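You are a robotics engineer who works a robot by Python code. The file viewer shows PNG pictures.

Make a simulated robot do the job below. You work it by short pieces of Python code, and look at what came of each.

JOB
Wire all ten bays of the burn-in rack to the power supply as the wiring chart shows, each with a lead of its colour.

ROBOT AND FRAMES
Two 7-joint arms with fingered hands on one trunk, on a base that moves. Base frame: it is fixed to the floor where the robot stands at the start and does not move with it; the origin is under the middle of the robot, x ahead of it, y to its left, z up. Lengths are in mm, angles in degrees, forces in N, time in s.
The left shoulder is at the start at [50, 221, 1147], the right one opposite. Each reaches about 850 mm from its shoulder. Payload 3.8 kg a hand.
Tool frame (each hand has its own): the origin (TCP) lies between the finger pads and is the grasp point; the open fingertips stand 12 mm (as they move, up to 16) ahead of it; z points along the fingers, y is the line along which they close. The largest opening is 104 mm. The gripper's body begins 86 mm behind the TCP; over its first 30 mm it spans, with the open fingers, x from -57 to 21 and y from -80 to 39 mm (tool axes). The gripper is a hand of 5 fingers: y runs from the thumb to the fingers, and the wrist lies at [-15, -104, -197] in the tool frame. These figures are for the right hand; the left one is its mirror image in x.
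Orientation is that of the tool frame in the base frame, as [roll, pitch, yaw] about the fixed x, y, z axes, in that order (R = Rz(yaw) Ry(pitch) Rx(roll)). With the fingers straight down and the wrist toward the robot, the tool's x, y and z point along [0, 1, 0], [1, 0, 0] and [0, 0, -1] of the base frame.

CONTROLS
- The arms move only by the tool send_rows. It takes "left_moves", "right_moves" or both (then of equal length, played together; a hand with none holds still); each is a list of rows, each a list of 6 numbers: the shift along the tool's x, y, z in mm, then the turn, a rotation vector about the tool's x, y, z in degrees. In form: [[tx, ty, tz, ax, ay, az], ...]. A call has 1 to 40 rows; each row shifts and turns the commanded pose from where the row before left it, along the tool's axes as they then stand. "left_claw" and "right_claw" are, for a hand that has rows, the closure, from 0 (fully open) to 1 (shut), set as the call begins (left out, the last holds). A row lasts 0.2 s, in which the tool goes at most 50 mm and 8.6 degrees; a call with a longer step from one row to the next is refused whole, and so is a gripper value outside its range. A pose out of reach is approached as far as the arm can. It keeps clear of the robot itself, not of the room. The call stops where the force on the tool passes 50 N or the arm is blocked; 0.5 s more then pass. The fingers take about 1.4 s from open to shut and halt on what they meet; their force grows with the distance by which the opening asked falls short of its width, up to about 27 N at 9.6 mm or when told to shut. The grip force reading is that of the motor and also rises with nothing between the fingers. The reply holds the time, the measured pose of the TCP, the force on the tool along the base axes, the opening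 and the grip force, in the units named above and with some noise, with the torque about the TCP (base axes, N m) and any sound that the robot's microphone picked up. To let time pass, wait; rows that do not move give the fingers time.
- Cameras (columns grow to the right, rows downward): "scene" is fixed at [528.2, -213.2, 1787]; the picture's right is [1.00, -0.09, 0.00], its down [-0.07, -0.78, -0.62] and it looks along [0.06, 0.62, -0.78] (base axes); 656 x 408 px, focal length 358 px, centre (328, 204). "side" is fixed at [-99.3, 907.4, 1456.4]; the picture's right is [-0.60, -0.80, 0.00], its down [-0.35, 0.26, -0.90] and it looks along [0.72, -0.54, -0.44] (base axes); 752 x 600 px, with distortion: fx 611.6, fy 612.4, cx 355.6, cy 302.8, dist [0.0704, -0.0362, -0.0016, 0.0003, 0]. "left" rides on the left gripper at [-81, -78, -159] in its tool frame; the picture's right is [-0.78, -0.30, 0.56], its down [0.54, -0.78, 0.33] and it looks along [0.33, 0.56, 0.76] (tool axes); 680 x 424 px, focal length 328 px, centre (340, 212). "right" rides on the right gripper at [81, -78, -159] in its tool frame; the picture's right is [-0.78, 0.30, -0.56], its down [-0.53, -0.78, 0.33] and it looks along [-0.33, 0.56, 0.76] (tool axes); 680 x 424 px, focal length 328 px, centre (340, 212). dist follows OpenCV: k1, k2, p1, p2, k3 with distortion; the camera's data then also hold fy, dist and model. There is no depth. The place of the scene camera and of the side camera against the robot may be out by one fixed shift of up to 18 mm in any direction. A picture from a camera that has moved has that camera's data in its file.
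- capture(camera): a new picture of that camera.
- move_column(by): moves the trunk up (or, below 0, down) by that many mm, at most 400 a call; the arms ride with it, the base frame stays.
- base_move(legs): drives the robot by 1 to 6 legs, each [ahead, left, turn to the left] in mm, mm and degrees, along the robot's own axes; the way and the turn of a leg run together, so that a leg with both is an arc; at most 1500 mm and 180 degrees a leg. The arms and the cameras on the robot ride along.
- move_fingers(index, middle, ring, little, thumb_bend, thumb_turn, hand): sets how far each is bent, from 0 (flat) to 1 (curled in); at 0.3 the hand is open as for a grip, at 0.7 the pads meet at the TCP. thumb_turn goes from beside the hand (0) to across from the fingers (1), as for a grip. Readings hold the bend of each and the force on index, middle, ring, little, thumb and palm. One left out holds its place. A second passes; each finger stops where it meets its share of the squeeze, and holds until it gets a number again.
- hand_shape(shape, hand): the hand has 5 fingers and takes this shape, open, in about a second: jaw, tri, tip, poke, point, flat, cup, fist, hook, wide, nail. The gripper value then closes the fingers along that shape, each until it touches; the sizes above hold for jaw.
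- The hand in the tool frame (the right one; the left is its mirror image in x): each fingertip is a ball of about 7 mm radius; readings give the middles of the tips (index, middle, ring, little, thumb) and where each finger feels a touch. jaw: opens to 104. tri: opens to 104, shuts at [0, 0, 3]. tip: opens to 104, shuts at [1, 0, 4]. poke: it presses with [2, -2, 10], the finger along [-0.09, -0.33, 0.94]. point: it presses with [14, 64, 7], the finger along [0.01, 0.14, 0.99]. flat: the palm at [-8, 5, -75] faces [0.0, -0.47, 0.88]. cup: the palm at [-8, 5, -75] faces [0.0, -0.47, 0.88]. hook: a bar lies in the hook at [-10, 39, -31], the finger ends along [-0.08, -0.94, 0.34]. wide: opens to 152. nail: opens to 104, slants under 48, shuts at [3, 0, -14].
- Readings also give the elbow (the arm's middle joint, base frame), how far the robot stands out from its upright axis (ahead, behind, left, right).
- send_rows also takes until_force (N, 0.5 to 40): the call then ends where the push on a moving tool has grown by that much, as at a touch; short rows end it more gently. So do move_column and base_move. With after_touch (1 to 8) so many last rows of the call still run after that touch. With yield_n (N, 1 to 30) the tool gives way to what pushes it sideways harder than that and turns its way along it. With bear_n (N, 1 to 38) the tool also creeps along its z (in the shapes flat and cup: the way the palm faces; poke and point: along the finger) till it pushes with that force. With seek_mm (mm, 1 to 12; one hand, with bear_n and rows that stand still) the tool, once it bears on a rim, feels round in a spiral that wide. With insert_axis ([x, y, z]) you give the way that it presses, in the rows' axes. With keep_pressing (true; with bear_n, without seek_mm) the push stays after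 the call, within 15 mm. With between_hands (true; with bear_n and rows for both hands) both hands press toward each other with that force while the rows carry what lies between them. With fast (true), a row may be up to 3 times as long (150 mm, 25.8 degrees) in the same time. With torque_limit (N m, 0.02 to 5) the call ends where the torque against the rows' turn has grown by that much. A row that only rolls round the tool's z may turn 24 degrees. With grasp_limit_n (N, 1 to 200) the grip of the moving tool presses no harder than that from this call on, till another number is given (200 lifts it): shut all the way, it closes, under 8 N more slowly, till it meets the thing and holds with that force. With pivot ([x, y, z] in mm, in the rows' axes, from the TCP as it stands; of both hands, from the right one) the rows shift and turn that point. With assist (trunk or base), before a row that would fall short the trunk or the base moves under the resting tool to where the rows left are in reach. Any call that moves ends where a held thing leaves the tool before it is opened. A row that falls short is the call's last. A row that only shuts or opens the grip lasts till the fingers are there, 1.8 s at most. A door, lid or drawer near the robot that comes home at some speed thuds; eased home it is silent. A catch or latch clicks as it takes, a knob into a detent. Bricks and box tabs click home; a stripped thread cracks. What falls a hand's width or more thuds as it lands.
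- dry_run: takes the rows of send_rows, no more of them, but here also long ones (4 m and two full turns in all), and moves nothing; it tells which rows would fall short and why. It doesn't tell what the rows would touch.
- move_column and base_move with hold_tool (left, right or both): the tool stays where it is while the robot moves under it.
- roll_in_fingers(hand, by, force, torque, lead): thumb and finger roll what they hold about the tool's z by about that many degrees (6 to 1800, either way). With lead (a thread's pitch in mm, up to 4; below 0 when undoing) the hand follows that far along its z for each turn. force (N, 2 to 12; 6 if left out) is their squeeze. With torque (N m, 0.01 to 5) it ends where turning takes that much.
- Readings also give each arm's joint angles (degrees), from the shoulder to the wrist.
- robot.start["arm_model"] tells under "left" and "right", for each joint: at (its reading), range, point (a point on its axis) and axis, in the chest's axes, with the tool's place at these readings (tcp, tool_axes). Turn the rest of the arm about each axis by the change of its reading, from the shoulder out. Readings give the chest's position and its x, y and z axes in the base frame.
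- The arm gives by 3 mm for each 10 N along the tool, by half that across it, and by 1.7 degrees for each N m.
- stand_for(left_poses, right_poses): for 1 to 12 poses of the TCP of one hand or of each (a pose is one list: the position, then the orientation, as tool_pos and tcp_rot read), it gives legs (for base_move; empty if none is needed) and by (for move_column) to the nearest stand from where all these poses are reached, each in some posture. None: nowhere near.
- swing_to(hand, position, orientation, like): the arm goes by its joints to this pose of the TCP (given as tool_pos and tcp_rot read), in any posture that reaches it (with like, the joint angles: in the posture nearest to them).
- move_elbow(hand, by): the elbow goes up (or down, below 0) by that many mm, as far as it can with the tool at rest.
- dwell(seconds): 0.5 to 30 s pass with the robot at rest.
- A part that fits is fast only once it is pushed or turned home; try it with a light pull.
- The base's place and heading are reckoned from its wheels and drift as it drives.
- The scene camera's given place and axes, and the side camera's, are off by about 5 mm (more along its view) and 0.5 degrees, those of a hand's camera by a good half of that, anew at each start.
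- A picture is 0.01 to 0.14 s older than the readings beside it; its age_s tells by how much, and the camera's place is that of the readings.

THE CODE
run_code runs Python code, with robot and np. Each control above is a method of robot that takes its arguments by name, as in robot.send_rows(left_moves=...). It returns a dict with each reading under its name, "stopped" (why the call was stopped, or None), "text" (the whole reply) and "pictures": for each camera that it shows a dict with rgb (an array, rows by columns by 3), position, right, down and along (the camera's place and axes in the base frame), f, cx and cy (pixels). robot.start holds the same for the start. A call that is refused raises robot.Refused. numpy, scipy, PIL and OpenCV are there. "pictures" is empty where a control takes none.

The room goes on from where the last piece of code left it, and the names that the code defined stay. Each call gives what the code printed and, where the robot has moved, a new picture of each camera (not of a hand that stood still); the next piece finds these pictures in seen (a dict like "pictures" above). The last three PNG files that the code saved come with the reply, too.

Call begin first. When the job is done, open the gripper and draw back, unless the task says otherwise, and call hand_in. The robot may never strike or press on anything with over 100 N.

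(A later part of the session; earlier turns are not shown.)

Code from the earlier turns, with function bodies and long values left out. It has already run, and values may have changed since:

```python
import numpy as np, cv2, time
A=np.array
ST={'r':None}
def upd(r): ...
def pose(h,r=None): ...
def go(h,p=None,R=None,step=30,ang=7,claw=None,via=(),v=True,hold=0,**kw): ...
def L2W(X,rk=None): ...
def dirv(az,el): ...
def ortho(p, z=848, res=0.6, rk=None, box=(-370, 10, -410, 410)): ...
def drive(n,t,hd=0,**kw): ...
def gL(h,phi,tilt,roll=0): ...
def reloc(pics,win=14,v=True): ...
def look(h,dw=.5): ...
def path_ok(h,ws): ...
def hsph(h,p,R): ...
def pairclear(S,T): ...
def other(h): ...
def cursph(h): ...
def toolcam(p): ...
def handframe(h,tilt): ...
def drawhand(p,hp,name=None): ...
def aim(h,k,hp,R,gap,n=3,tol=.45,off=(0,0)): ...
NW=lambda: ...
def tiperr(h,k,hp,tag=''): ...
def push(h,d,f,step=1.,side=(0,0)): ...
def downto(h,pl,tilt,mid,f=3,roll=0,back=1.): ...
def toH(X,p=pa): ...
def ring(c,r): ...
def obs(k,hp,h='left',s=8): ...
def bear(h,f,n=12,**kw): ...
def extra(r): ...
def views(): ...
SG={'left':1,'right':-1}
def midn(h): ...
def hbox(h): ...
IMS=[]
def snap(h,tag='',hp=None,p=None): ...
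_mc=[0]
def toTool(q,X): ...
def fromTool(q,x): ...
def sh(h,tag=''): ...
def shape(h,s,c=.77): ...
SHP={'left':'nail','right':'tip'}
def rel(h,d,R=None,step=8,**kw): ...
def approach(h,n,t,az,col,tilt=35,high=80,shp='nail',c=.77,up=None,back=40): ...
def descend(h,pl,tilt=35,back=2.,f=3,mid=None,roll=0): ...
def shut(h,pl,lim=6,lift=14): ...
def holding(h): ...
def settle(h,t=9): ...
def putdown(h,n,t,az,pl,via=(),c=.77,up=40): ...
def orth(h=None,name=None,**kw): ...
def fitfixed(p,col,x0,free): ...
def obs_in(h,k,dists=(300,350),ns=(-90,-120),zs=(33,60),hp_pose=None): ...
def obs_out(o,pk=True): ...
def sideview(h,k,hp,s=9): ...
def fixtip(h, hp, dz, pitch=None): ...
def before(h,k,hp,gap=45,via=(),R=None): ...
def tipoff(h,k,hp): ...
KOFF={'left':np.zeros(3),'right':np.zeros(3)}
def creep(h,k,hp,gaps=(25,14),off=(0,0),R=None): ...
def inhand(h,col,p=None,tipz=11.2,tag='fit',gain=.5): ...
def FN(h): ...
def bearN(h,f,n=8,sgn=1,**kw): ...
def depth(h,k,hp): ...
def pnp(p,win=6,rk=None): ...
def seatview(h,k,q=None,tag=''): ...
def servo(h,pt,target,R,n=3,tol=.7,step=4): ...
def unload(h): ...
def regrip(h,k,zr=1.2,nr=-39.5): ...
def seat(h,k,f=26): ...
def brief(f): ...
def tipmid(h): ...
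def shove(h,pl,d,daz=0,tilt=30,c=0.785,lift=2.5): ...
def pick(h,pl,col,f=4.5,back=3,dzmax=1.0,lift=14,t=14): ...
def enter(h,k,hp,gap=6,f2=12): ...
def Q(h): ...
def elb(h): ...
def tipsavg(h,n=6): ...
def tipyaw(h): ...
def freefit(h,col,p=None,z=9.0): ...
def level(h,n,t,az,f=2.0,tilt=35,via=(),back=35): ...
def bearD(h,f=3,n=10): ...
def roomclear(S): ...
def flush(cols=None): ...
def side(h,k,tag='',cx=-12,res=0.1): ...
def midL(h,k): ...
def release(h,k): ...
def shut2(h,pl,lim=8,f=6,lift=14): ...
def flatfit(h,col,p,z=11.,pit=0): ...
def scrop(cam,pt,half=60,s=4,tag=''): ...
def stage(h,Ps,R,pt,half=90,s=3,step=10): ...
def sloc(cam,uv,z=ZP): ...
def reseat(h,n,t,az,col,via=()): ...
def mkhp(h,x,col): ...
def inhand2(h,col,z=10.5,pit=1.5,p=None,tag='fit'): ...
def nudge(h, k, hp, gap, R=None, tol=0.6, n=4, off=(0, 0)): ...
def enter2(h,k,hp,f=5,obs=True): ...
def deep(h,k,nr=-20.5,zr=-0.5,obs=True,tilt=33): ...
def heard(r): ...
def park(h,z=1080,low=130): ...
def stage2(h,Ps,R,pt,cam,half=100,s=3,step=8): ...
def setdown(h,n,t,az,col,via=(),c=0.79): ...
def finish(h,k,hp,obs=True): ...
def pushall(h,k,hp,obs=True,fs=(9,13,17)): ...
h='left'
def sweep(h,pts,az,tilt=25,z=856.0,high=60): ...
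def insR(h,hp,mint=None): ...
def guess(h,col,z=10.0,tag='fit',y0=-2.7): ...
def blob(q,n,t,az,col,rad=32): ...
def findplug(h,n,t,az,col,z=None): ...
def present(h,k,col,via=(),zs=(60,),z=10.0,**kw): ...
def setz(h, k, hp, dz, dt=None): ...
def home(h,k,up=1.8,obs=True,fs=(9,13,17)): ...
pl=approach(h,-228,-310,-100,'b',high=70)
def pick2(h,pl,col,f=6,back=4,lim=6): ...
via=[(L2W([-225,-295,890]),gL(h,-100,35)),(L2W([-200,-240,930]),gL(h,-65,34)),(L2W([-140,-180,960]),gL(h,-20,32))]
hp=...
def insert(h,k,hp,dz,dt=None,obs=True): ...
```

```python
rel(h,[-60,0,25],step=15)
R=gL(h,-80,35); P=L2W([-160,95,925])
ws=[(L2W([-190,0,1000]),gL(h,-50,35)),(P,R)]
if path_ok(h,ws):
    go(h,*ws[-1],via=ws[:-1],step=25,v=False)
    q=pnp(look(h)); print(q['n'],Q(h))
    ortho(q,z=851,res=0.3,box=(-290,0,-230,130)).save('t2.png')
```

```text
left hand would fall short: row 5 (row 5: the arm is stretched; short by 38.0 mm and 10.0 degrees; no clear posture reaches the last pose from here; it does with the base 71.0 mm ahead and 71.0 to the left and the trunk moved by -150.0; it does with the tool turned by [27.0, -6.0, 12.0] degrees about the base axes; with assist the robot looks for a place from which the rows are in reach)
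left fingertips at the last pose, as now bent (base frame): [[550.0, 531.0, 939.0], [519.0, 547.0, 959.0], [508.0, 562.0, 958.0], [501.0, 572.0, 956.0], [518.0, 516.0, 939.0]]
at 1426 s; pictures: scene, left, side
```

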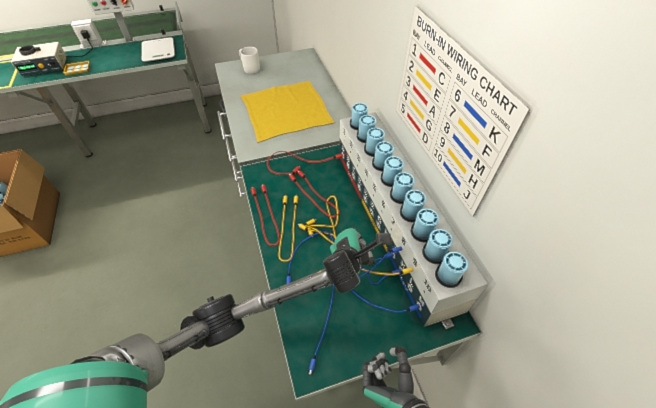

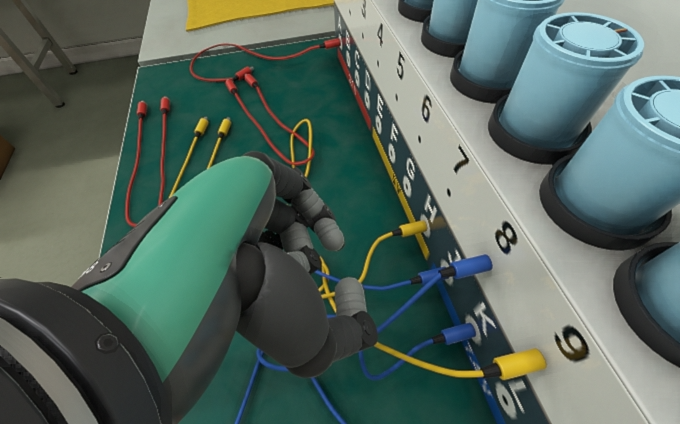

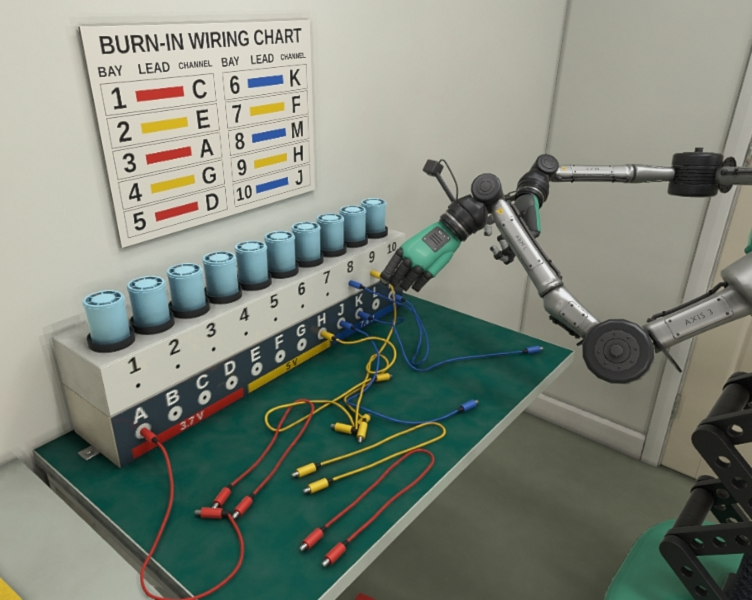

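```python
R=gL(h,-55,35); P=L2W([-205,25,925])
ws=[(L2W([-200,-40,1000]),gL(h,-40,35)),(P,R)]
if path_ok(h,ws):
    go(h,*ws[-1],via=ws[:-1],step=25,v=False)
    q=pnp(look(h)); print(q['n'],Q(h))
    ortho(q,z=851,res=0.3,box=(-290,0,-250,90)).save('t2.png')
```

```text
19 [ 20.  48.  33.  76.  60. -73.  14.]
at 1430 s; pictures: scene, left, side, t2.png
```

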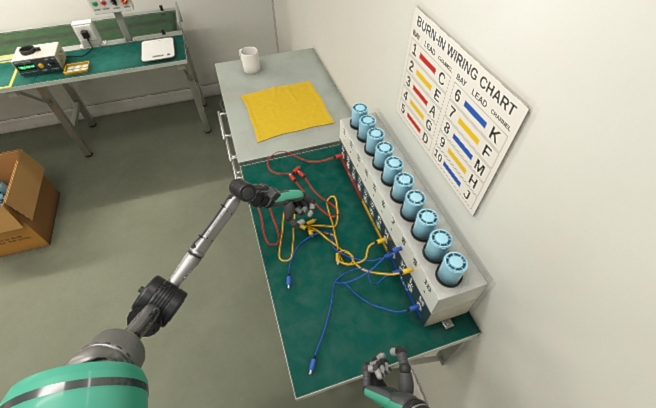

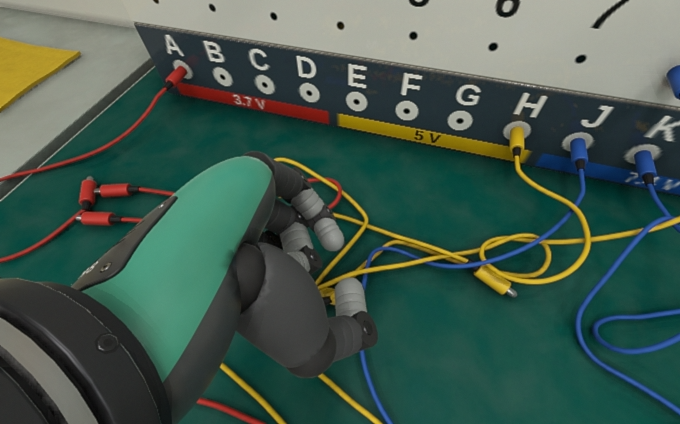

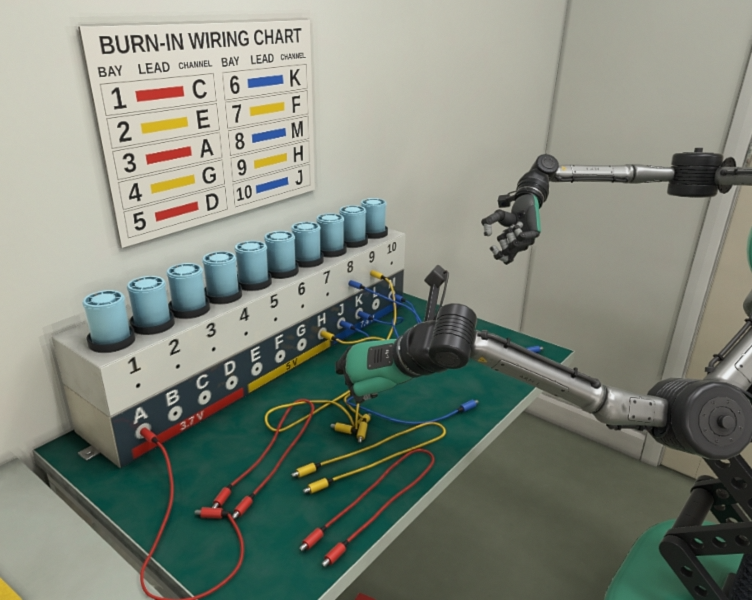

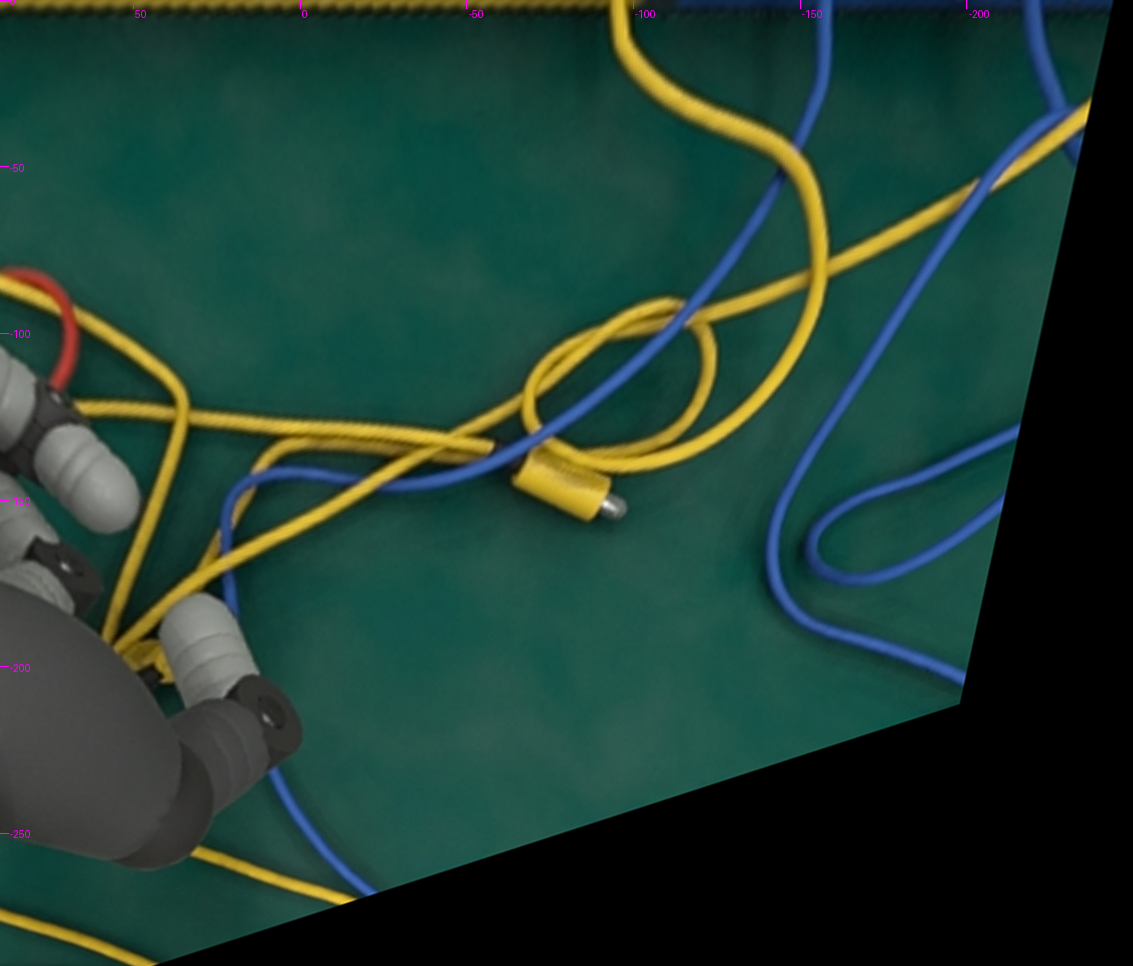

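```python
r=rel('right',[0,-70,-45],step=15); print(r['stands out'],elb('right'),pairclear(hsph(h,L2W([-15,-292,953]),gL(h,3,30)),cursph('right')))
rel(h,[0,0,30],step=15)
pl=approach(h,-300,-112,-97,'b',high=50)
hp=pl and pick2(h,pl,'b')
if hp:
    ok=stage2(h,([-285,-180,875],[-255,-255,890]),gL(h,-85,35),[-170,-40,860],'scene',55,4,step=8)
flush()
```

```text
[630.0, 349.0, 699.0, 372.0] [-418. -876. 1078.] 84.71001878921808
q [ 13.  44.  37.  77.  81. -95. -20.] elbow [-635. -131.  952.]
plug not seen
at 1436 s; pictures: scene, right, left, side
```

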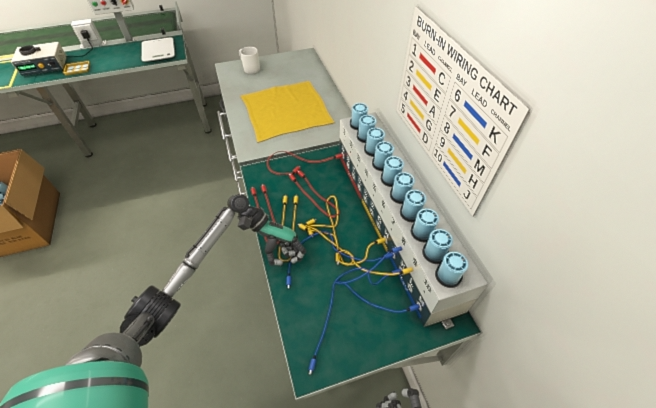

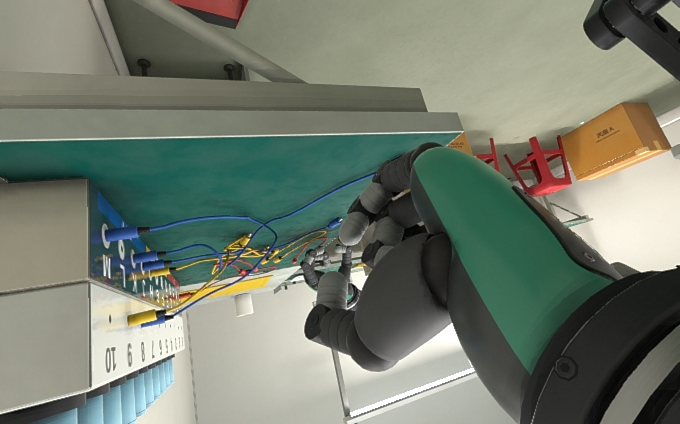

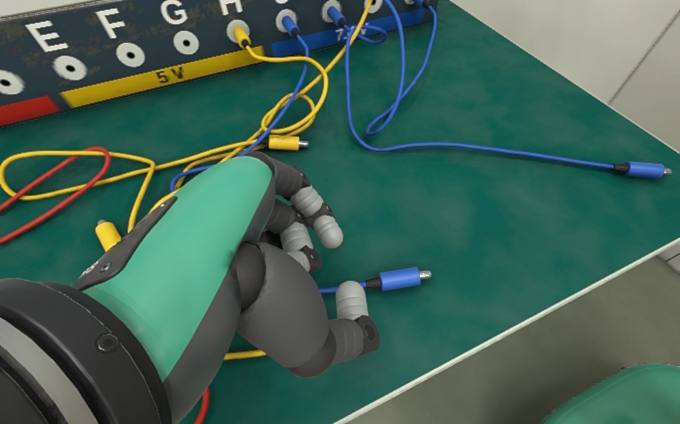

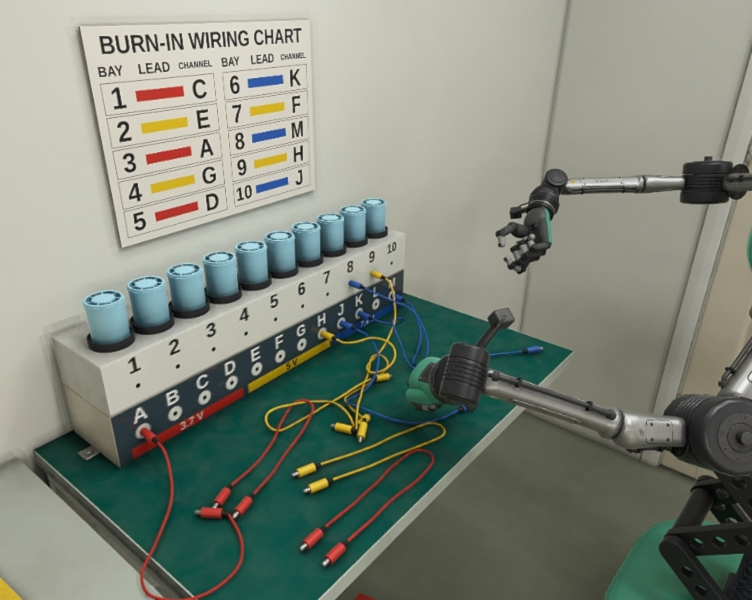

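```python
_fp2=findplug
def findplug(h,n,t,az,col,z=None):
    f=_fp2(h,n,t,az,col,z)
    if f is None:
        rel(h,-13*dirv(az,0)); f=_fp2(h,n,t,az,col,z)
    return f
pl=findplug(h,-300,-112,-97,'b')
hp=pl and pick2(h,pl,'b')
if hp:
    ok=stage2(h,([-285,-180,875],[-255,-255,890]),gL(h,-85,35),[-170,-40,860],'scene',55,4,step=8)
flush()
```

```text
plug not seen
plug [-304.2 -104.4  853. ] az -105.3 lm 4 rep [ 0.6  0.3 -1.8] rms 0.056
down [-300.8 -105.9  840.3] F [-1.   0.6  6.3] w 23.4 g 0.1 R3.1:[34.1, 25.3, -29.5] L2.8:[46.4, 12.7, -40.3] 
plug from pinch (along,left,up) [ 3.3 -1.7 -2.2] lm 0 dz -0.3
shut [-301.3 -107.   839.7] F [1.3 0.2 3.3] w 5.3 g 5.9 I6.9:[-3.4, 3.7, -13.0] T5.9:[-2.0, -6.6, -14.0] 
lift [-302.9 -107.   852.8] F [-0.7  0.1 -0.9] w 4.6 g 3.2 I3.5:[-3.3, 4.0, -11.3] T4.0:[-1.6, -8.0, -12.2] 
   flat yaw -2.0 -> pitch 3.8 w 5.0
inhand [-0.4 -3.1 10.  -4.6  3.8] tip [20.9 -4.8 11.4] 0.153
 [-284.3 -179.4  874.9] F [ 0.5 -0.4 -0.3] w 5.0 g 2.9 I3.3:[-2.2, 4.1, -11.9] T3.3:[-2.5, -7.7, -12.7] 
 [-255.2 -255.4  889.5] F [-0.4  0.7 -1. ] w 5.0 g 3.2 I3.2:[-1.7, 4.2, -11.8] T3.5:[-2.1, -7.3, -14.3]
at 1456 s; pictures: scene, left, side, v81.png
```

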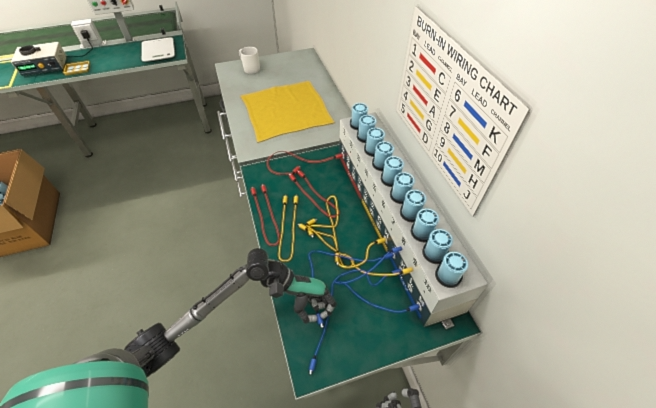

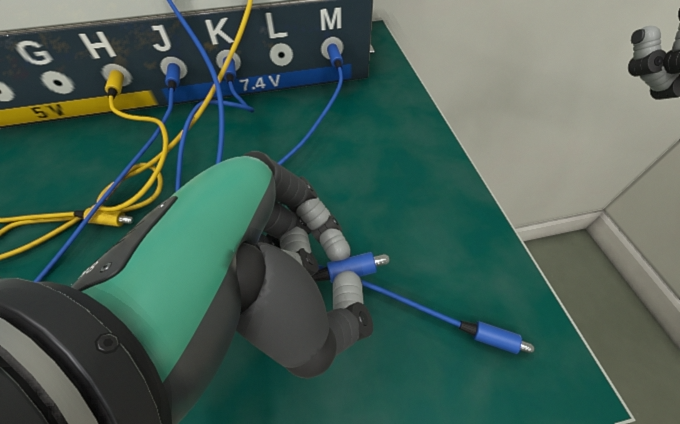

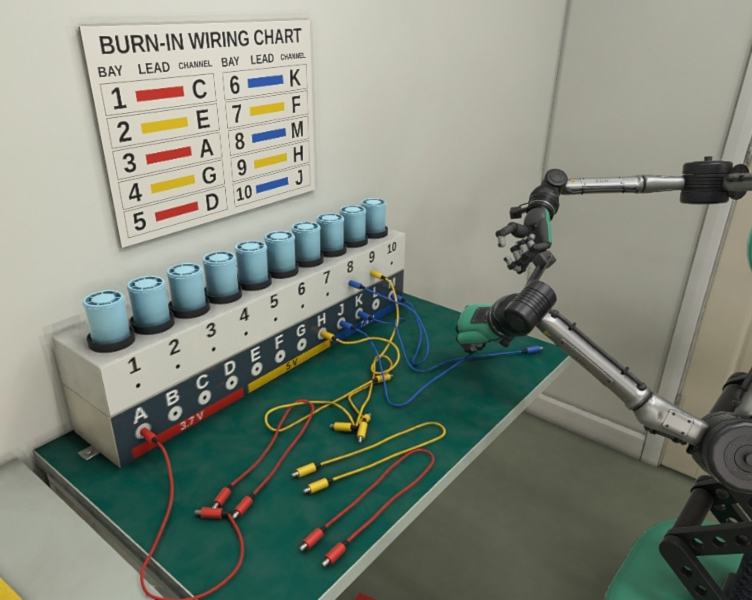

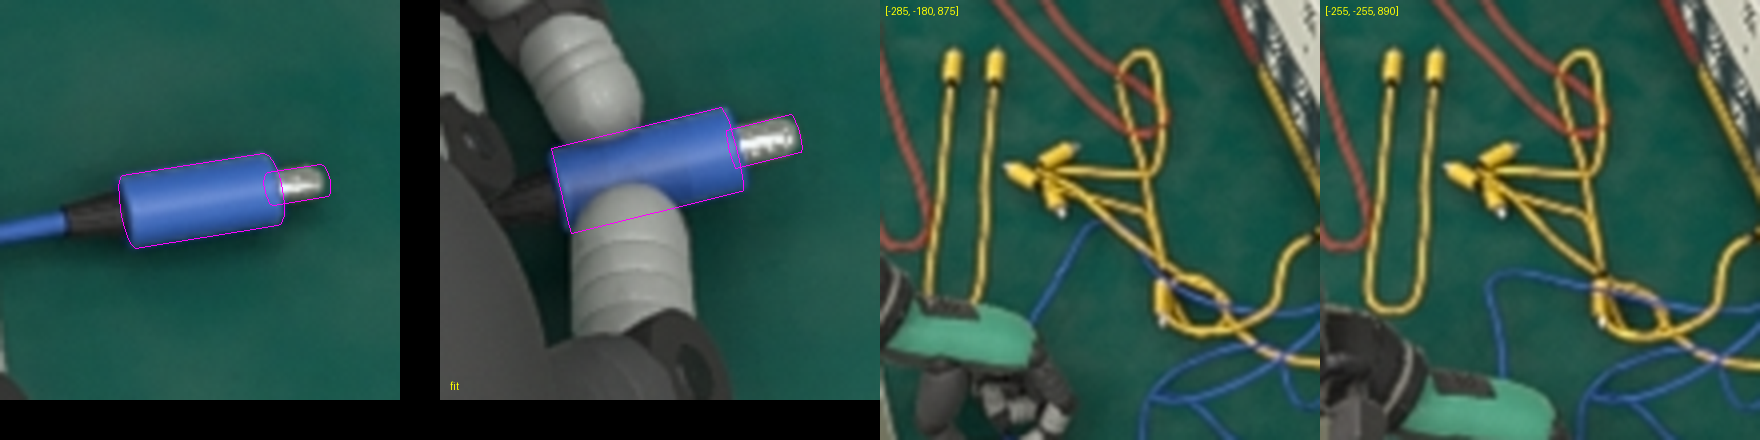

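```python
via=[(L2W([-215,-325,925]),gL(h,-70,35)),(L2W([-150,-325,960]),gL(h,-35,33)),(L2W([-110,-300,960]),gL(h,-10,32))]
hp=present(h,'10','b',via=via)
flush()
```

```text
flat yaw -1.2 -> pitch 5.2 w 5.0
inhand [-0.5 -3.2 10.  -4.6  5.2] tip [20.8 -4.9 11.9] 0.141
before [ -65.7 -287.8  953.1] F [ 0.2 -0.2  0.1] w 5.1 g 3.0 I3.1:[-3.0, 4.0, -11.7] T3.3:[-1.8, -7.9, -12.9] 
q [  54.    6.  -13.   79.  -30. -105.  100.] elbow [-450. -333.  966.]
   flat yaw -1.0 -> pitch 5.7 w 5.1
inhand [-0.5 -3.2 10.  -4.1  5.7] tip [20.8 -4.7 12.1] 0.142
  gap 32 tip [-31.5  -0.9  -0.6] lm 8
  gap 22 tip [-21.9   0.8   0.5] lm 7
 at [-8.  -0.5  0.2] [  61.    5.  -14.   66.  -28. -100.  102.] clear 15.0
own lm 0 obs lm 6 tip [-8.6  0.7  0. ] axis [ 1.   -0.   -0.02]
at 1470 s; pictures: scene, left, side, v82.png
```

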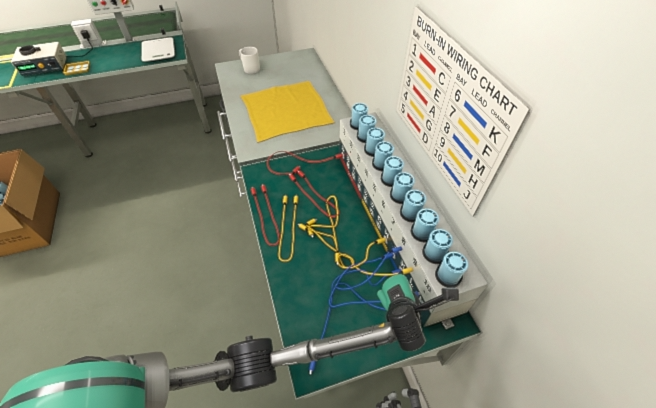

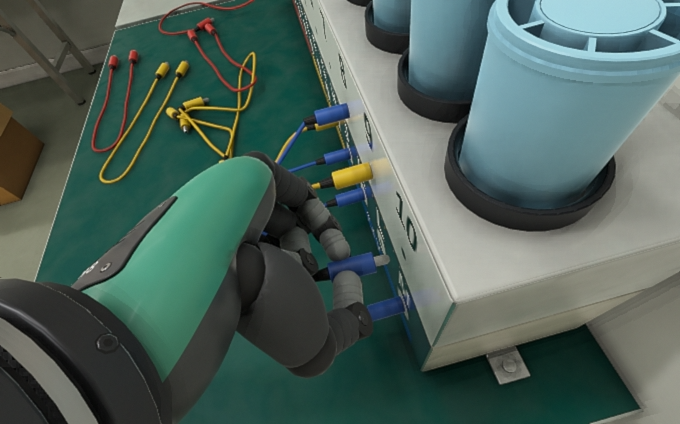

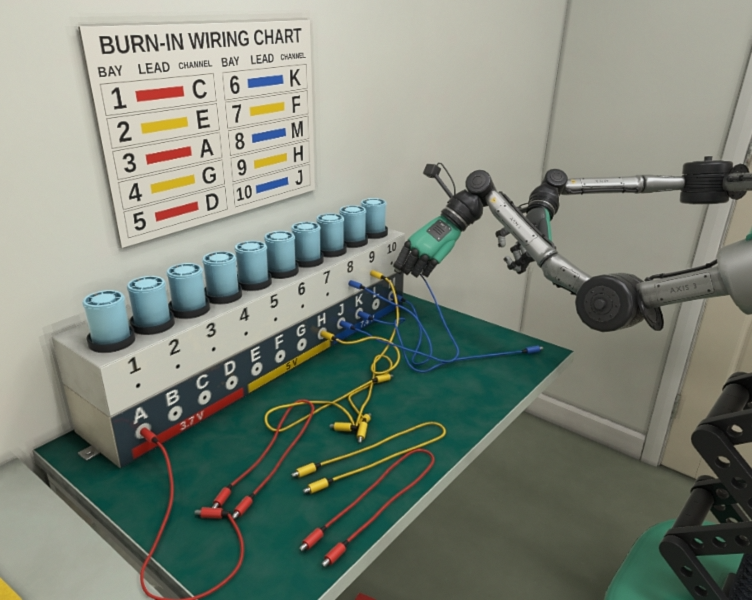

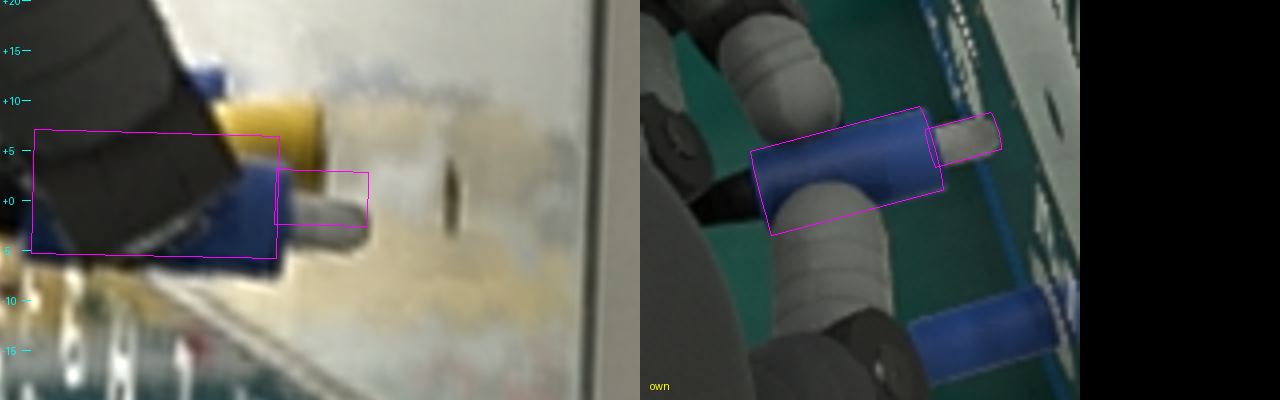

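```python
def setz(h,k,hp,dz,dt=None):
    d=depth(h,k,hp)
    if dt is None: dt=d[1]+0.45*SG[h]*(d[2]-dz)
    KOFF[h]=KOFF[h]+A([0,dt-d[1],dz-d[2]])
print(insert(h,'10',hp,-2.3))
flush()
```

```text
at [-1.8 -0.2  0.4]
mouth [ -20.7 -290.6  955.3] F [-1.  -0.6  0.3] w 5.1 g 3.3 I3.6:[-1.7, 3.0, -10.8] T3.3:[-2.1, -6.6, -13.1] 
 depth [1.7 0.2 0.8]
b5 [ -19.7 -290.9  957.2] F [-3.4 -0.8 -0.1] w 4.5 g 12.1 I11.5:[-2.4, 5.3, -9.2] T11.6:[-3.1, -7.6, -9.0] 
 depth [ 2.6 -0.1  2.7]
b9 [ -17.7 -289.1  956.4] F [-6.9 -0.8 -1. ] w 3.6 g 24.2 I21.8:[-1.7, 4.9, -8.8] T21.3:[-2.6, -6.9, -8.6] 
 depth [4.7 1.7 1.9]
b13 [ -13.8 -290.5  956.7] F [-10.8   0.5  -1.5] w 3.2 g 24.4 I21.6:[-3.0, 4.4, -7.9] T20.9:[-0.8, -6.8, -9.0] 
 depth [8.6 0.3 2.2]
-- regrip
deep kin [-20.1   0.4  -1.2] cam [-20.3  -1.2  -0.2] lm 0
False
at 1485 s; pictures: scene, left, side, v83.png
```

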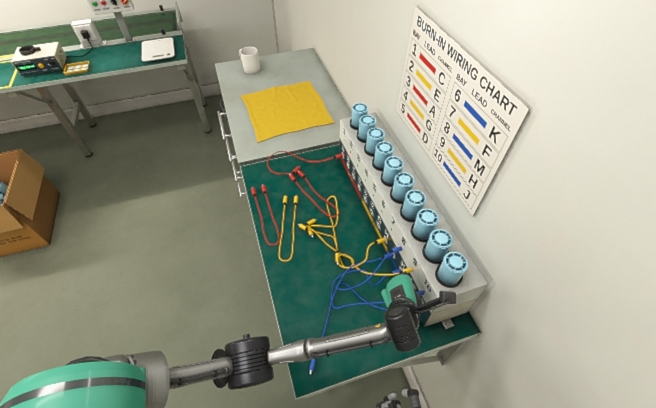

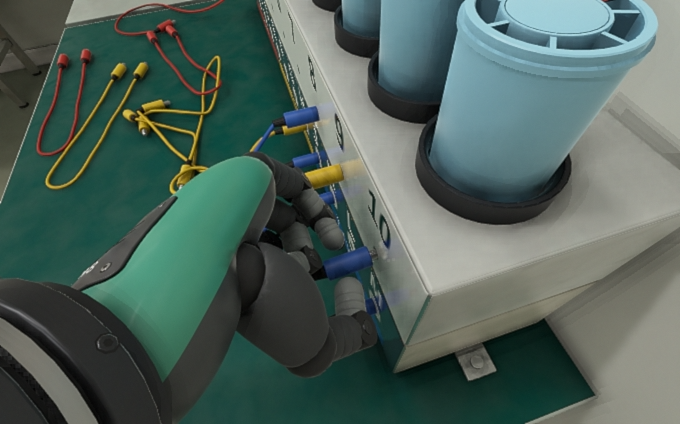

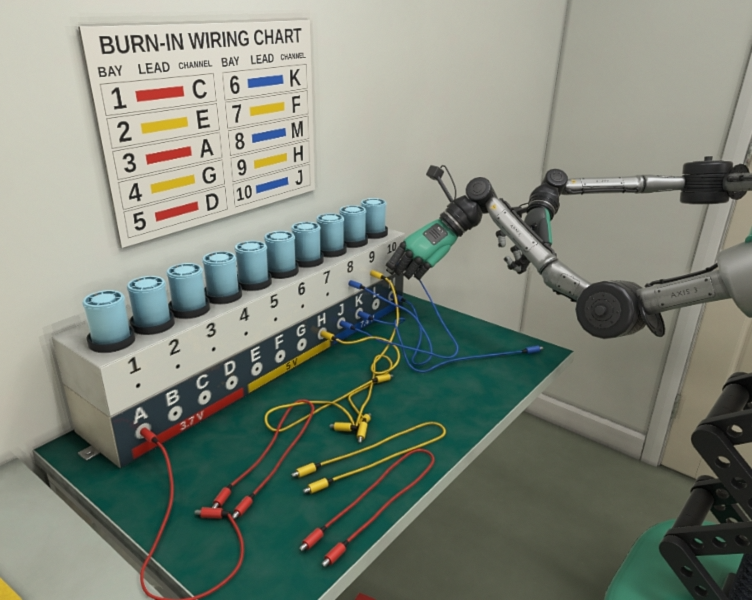

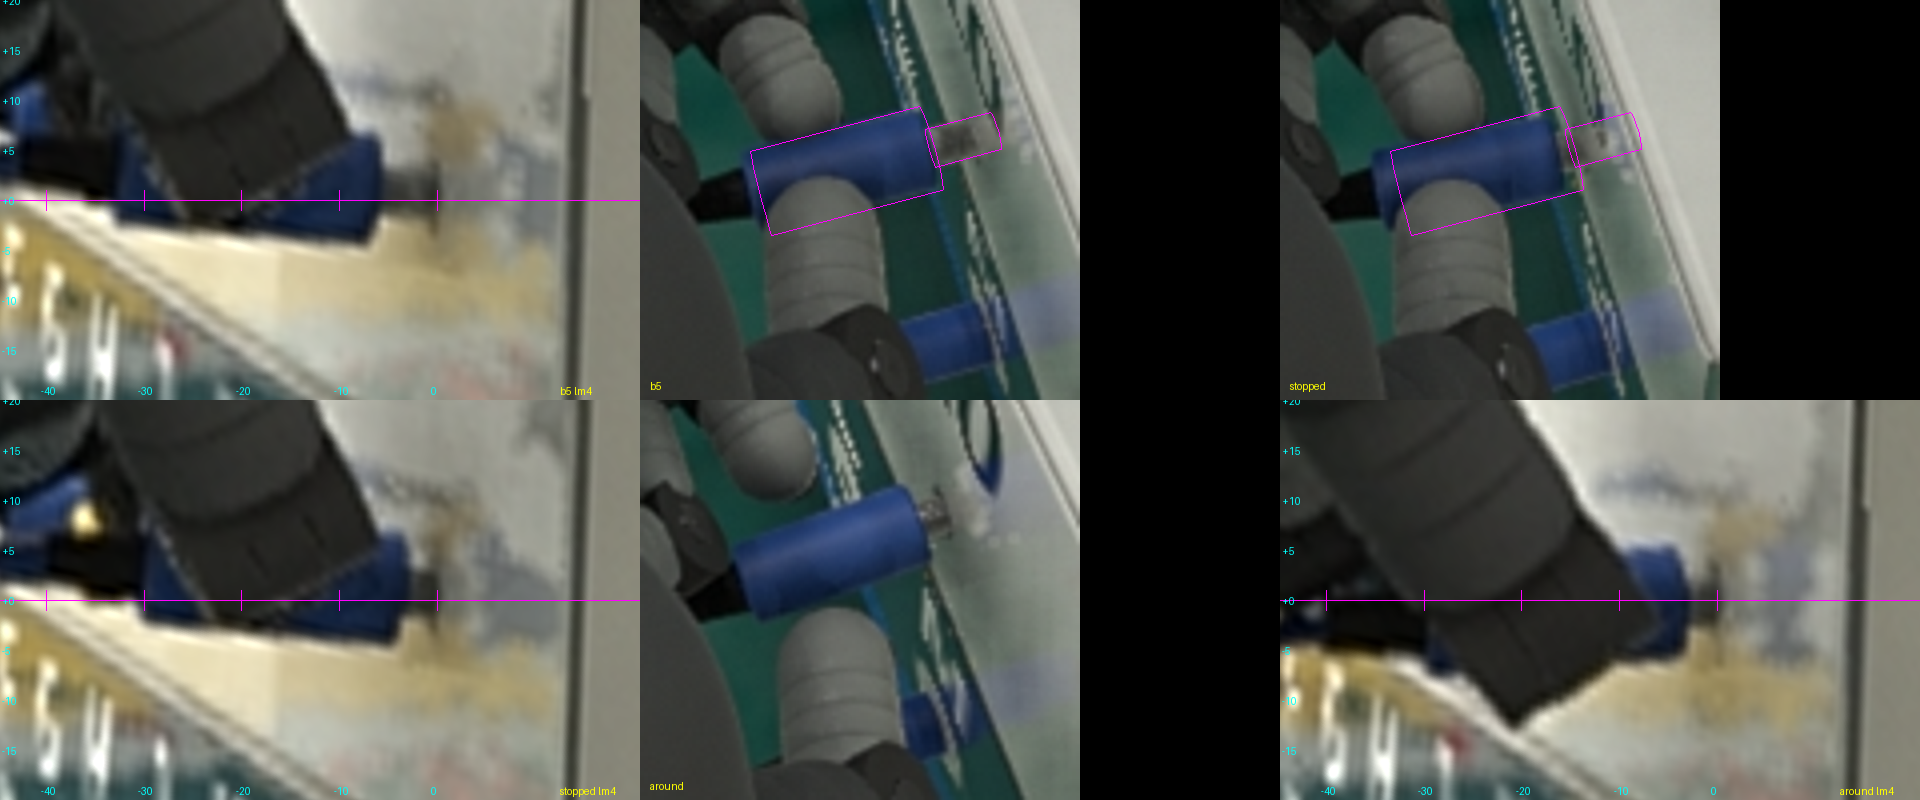

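```python
print(home(h,'10',up=1.0))
flush()
```

```text
shut [ -14.7 -292.8  949.6] F [-0.4  1.9  0.1] w 7.3 g 10.1 I8.0:[-3.4, 5.0, -14.1] T6.8:[-2.1, -7.0, -14.7] 
 mid [-20.    0.3  -0.7]
b9 [ -12.3 -291.   950.2] F [-8.9  1.6 -0.5] w 6.0 g 24.1 I21.8:[-4.7, 4.5, -10.7] T19.8:[-2.0, -6.2, -13.4] 
 mid [-17.7   1.9  -0.4]
   >> ['heard: snap']
b13 [  -9.4 -291.8  949. ] F [-8.7  1.7 -0.5] w 5.9 g 24.1 I22.1:[-3.6, 5.7, -11.2] T20.1:[-1.6, -6.3, -13.3] 
 mid [-14.8   1.2  -1.6]
firm [  -8.  -292.   951.4] F [-13.6   1.4   0.6] w 6.0 g 24.5 I22.5:[-4.7, 4.7, -11.2] T20.6:[-1.2, -5.9, -13.0] 
 mid [-13.3   0.9   0.8]
True
at 1499 s; pictures: scene, left, side, v84.png
```

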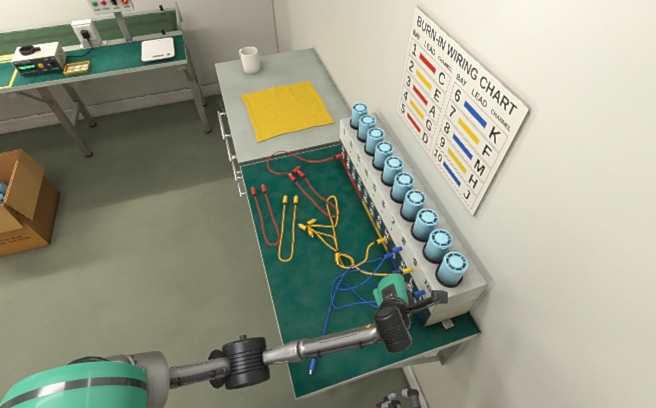

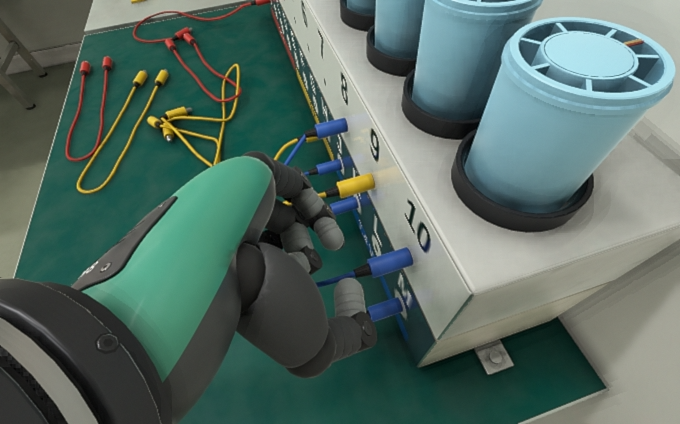

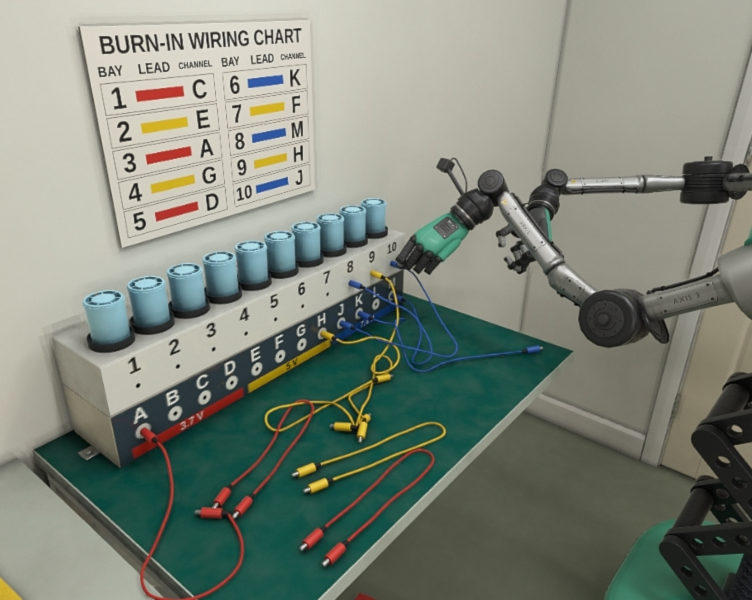

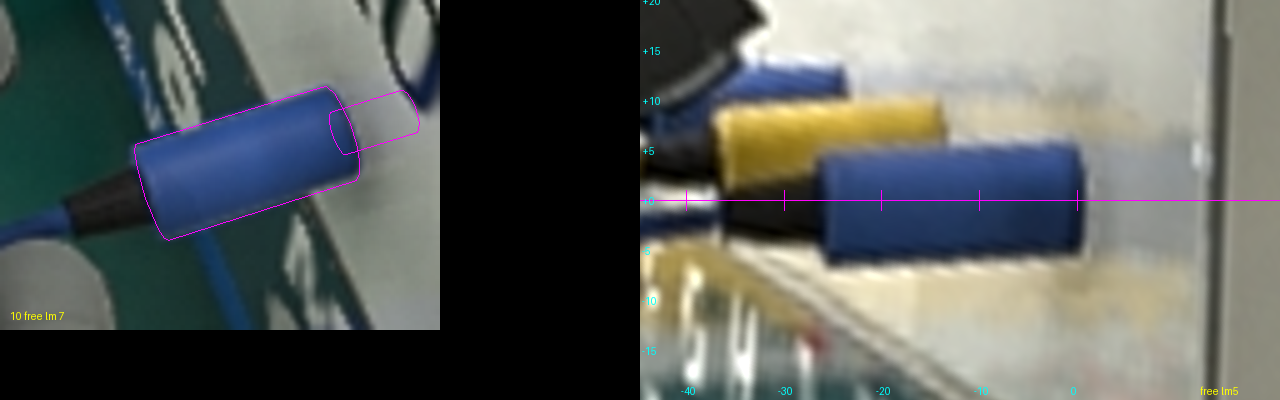

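```python
rel(h,[-70,0,40],step=15); rel(h,[-100,30,60],step=25)
obs_out('right'); park('left')
drive(-730,-230); reloc([look('left'),look('right')])
R=gL(h,-80,35); P=L2W([-165,130,905])
ws=[(L2W([-190,120,1000]),R),(P,R)]
if path_ok(h,ws):
    go(h,*ws[-1],via=ws[:-1],step=25,v=False)
    q=pnp(look(h)); print(q['n'],Q(h))
    ortho(q,z=852,res=0.22,box=(-250,-50,-140,130)).save('t3.png')
```

```text
park right None [-6.7, 76.1, 40.0, 135.0, 81.2, -73.4, 64.4]
 q [  29.   44.   19.  135.   63. -104.   55.] [ -596. -1002.   965.]
park left None [-3.3, 78.2, 35.8, 134.5, 81.6, -72.4, 65.2]
 q [  29.   46.   17.  134.   64. -102.   56.] [-577. -136.  971.]
base [-733.74 -223.73    0.96] None
reloc [30, 13] moved [-2.69  7.44  0.38] res 0.03
19 [ 26.  40.   8.  92.  64. -72.  18.]
at 1522 s; pictures: scene, right, left, side, t3.png
```

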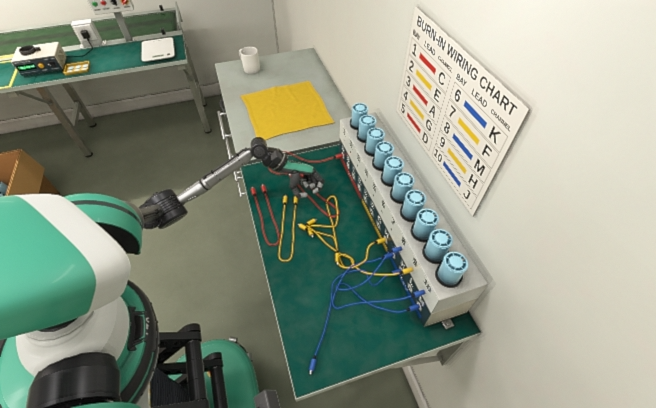

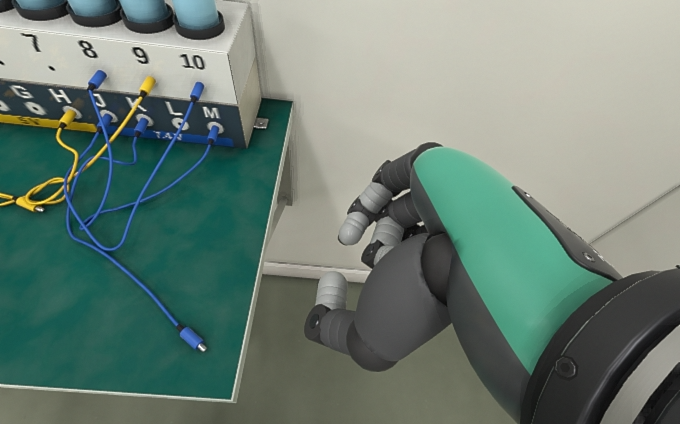

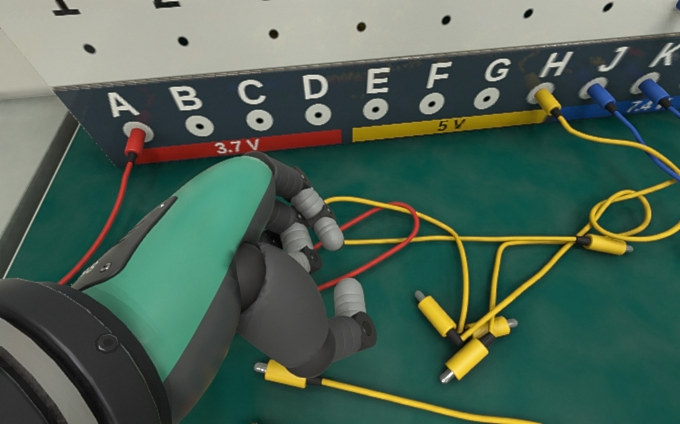

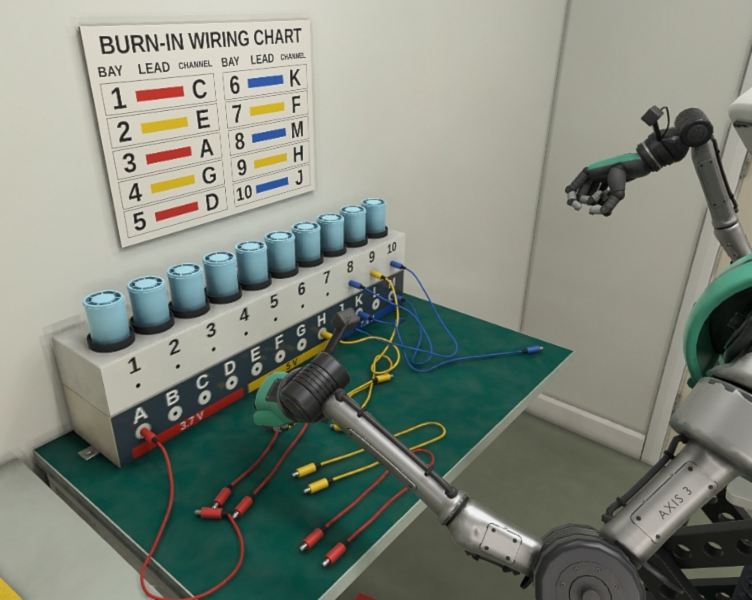

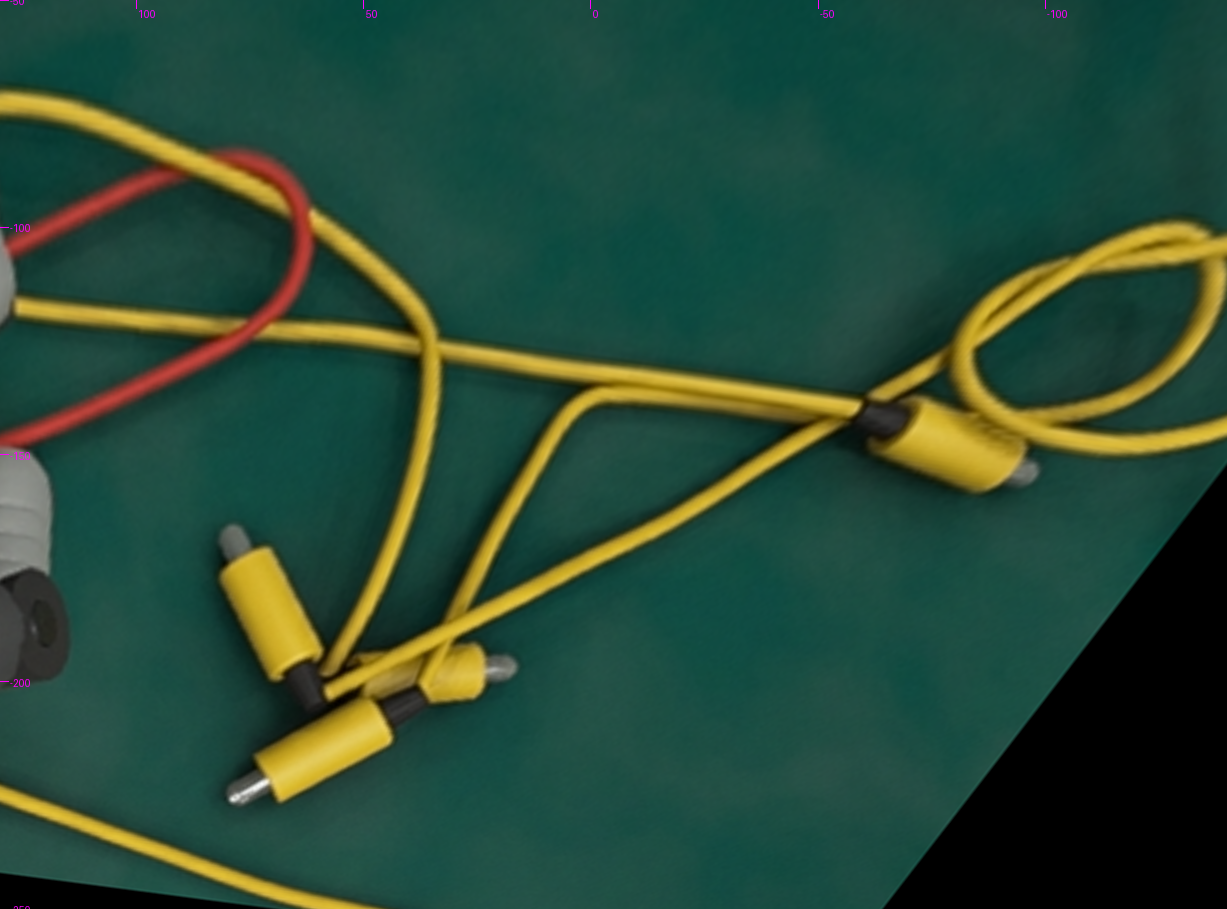

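```python
def poke(h,pts,az,tilt=20,z=855.3,high=45,pics=True,lead=True):
    shape(h,'poke',0.0) if False else upd(robot.hand_shape(shape='poke',hand=h)); SHP[h]='poke'
    m=A(ST['r'][h+'_fingertips'][0]); R=gL(h,az,tilt)
    W=lambda p,dz=0:L2W([p[0],p[1],z+dz])-R@m
    ws=[(W(pts[0],high+40),R),(W(pts[0],22),R)]+[(W(p),R) for p in pts]
    if not path_ok(h,ws): return
    go(h,*ws[1],via=ws[:1],step=20,v=False,hold=1)
    q=pnp(look(h)); e=(fromTool(q,m) if q['n']>=4 else pose(h)[0]+pose(h)[1]@m)-L2W([pts[0][0],pts[0][1],z+22])
    k=e-(pose(h)[0]-ws[1][0]); print('poke tip',m,'err',e.round(1),'lm',q['n'])
    r=go(h,ws[2][0]-np.r_[e[:2],k[2]],R,step=4,v=False,until_force=5,hold=1); sh(h,'down')
    if pics: scrop(h,[pts[0][0],pts[0][1],850],110,2,'down')
    ww=[(w[0]-k,R) for w in ws[3:]]
    r=go(h,*ww[-1],via=ww[:-1],step=5,v=False,hold=1); sh(h,'swept')
    if pics: scrop(h,[pts[-1][0],pts[-1][1],850],110,2,'swept')
    d=A(pts[-2],float)-A(pts[-1],float); d=d/np.linalg.norm(d)*4
    rel(h,[d[0],d[1],10],step=5); rel(h,[0,0,45],step=15)
def top(h,n,t,az=-80,z=905,box=(-260,-10,-140,140),res=0.25):
    shape(h,'nail',0.8)
    R=gL(h,az,35); P=L2W([n,t,z]); p0=pose(h)[0]
    ws=[(np.r_[(p0[:2]+P[:2])/2,max(p0[2],z)+25],R),(P,R)]
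    if not path_ok(h,ws): return
    go(h,*ws[-1],via=ws[:-1],step=25,v=False)
    q=pnp(look(h)); _mc[0]+=1; ortho(q,z=852,res=res,box=box).save('t%d.png'%_mc[0]); return q
rel(h,[0,0,30])
poke(h,[(-144,22),(-100,15),(-52,0)],-30)
q=top(h,-150,130)
flush()
```

```text
poke tip [-1.4  6.7  4.9] err [-0.9  1.3  2.5] lm 10
down [-147.9   14.9  859.3] F [-0.7 -0.4  0.8] w 0.1 g 0.2  
swept [-57.6  -3.6 857.8] F [ 0.2 -0.1  1.1] w 0.1 g 0.0
at 1543 s; pictures: scene, left, side, t85.png, v86.png
```

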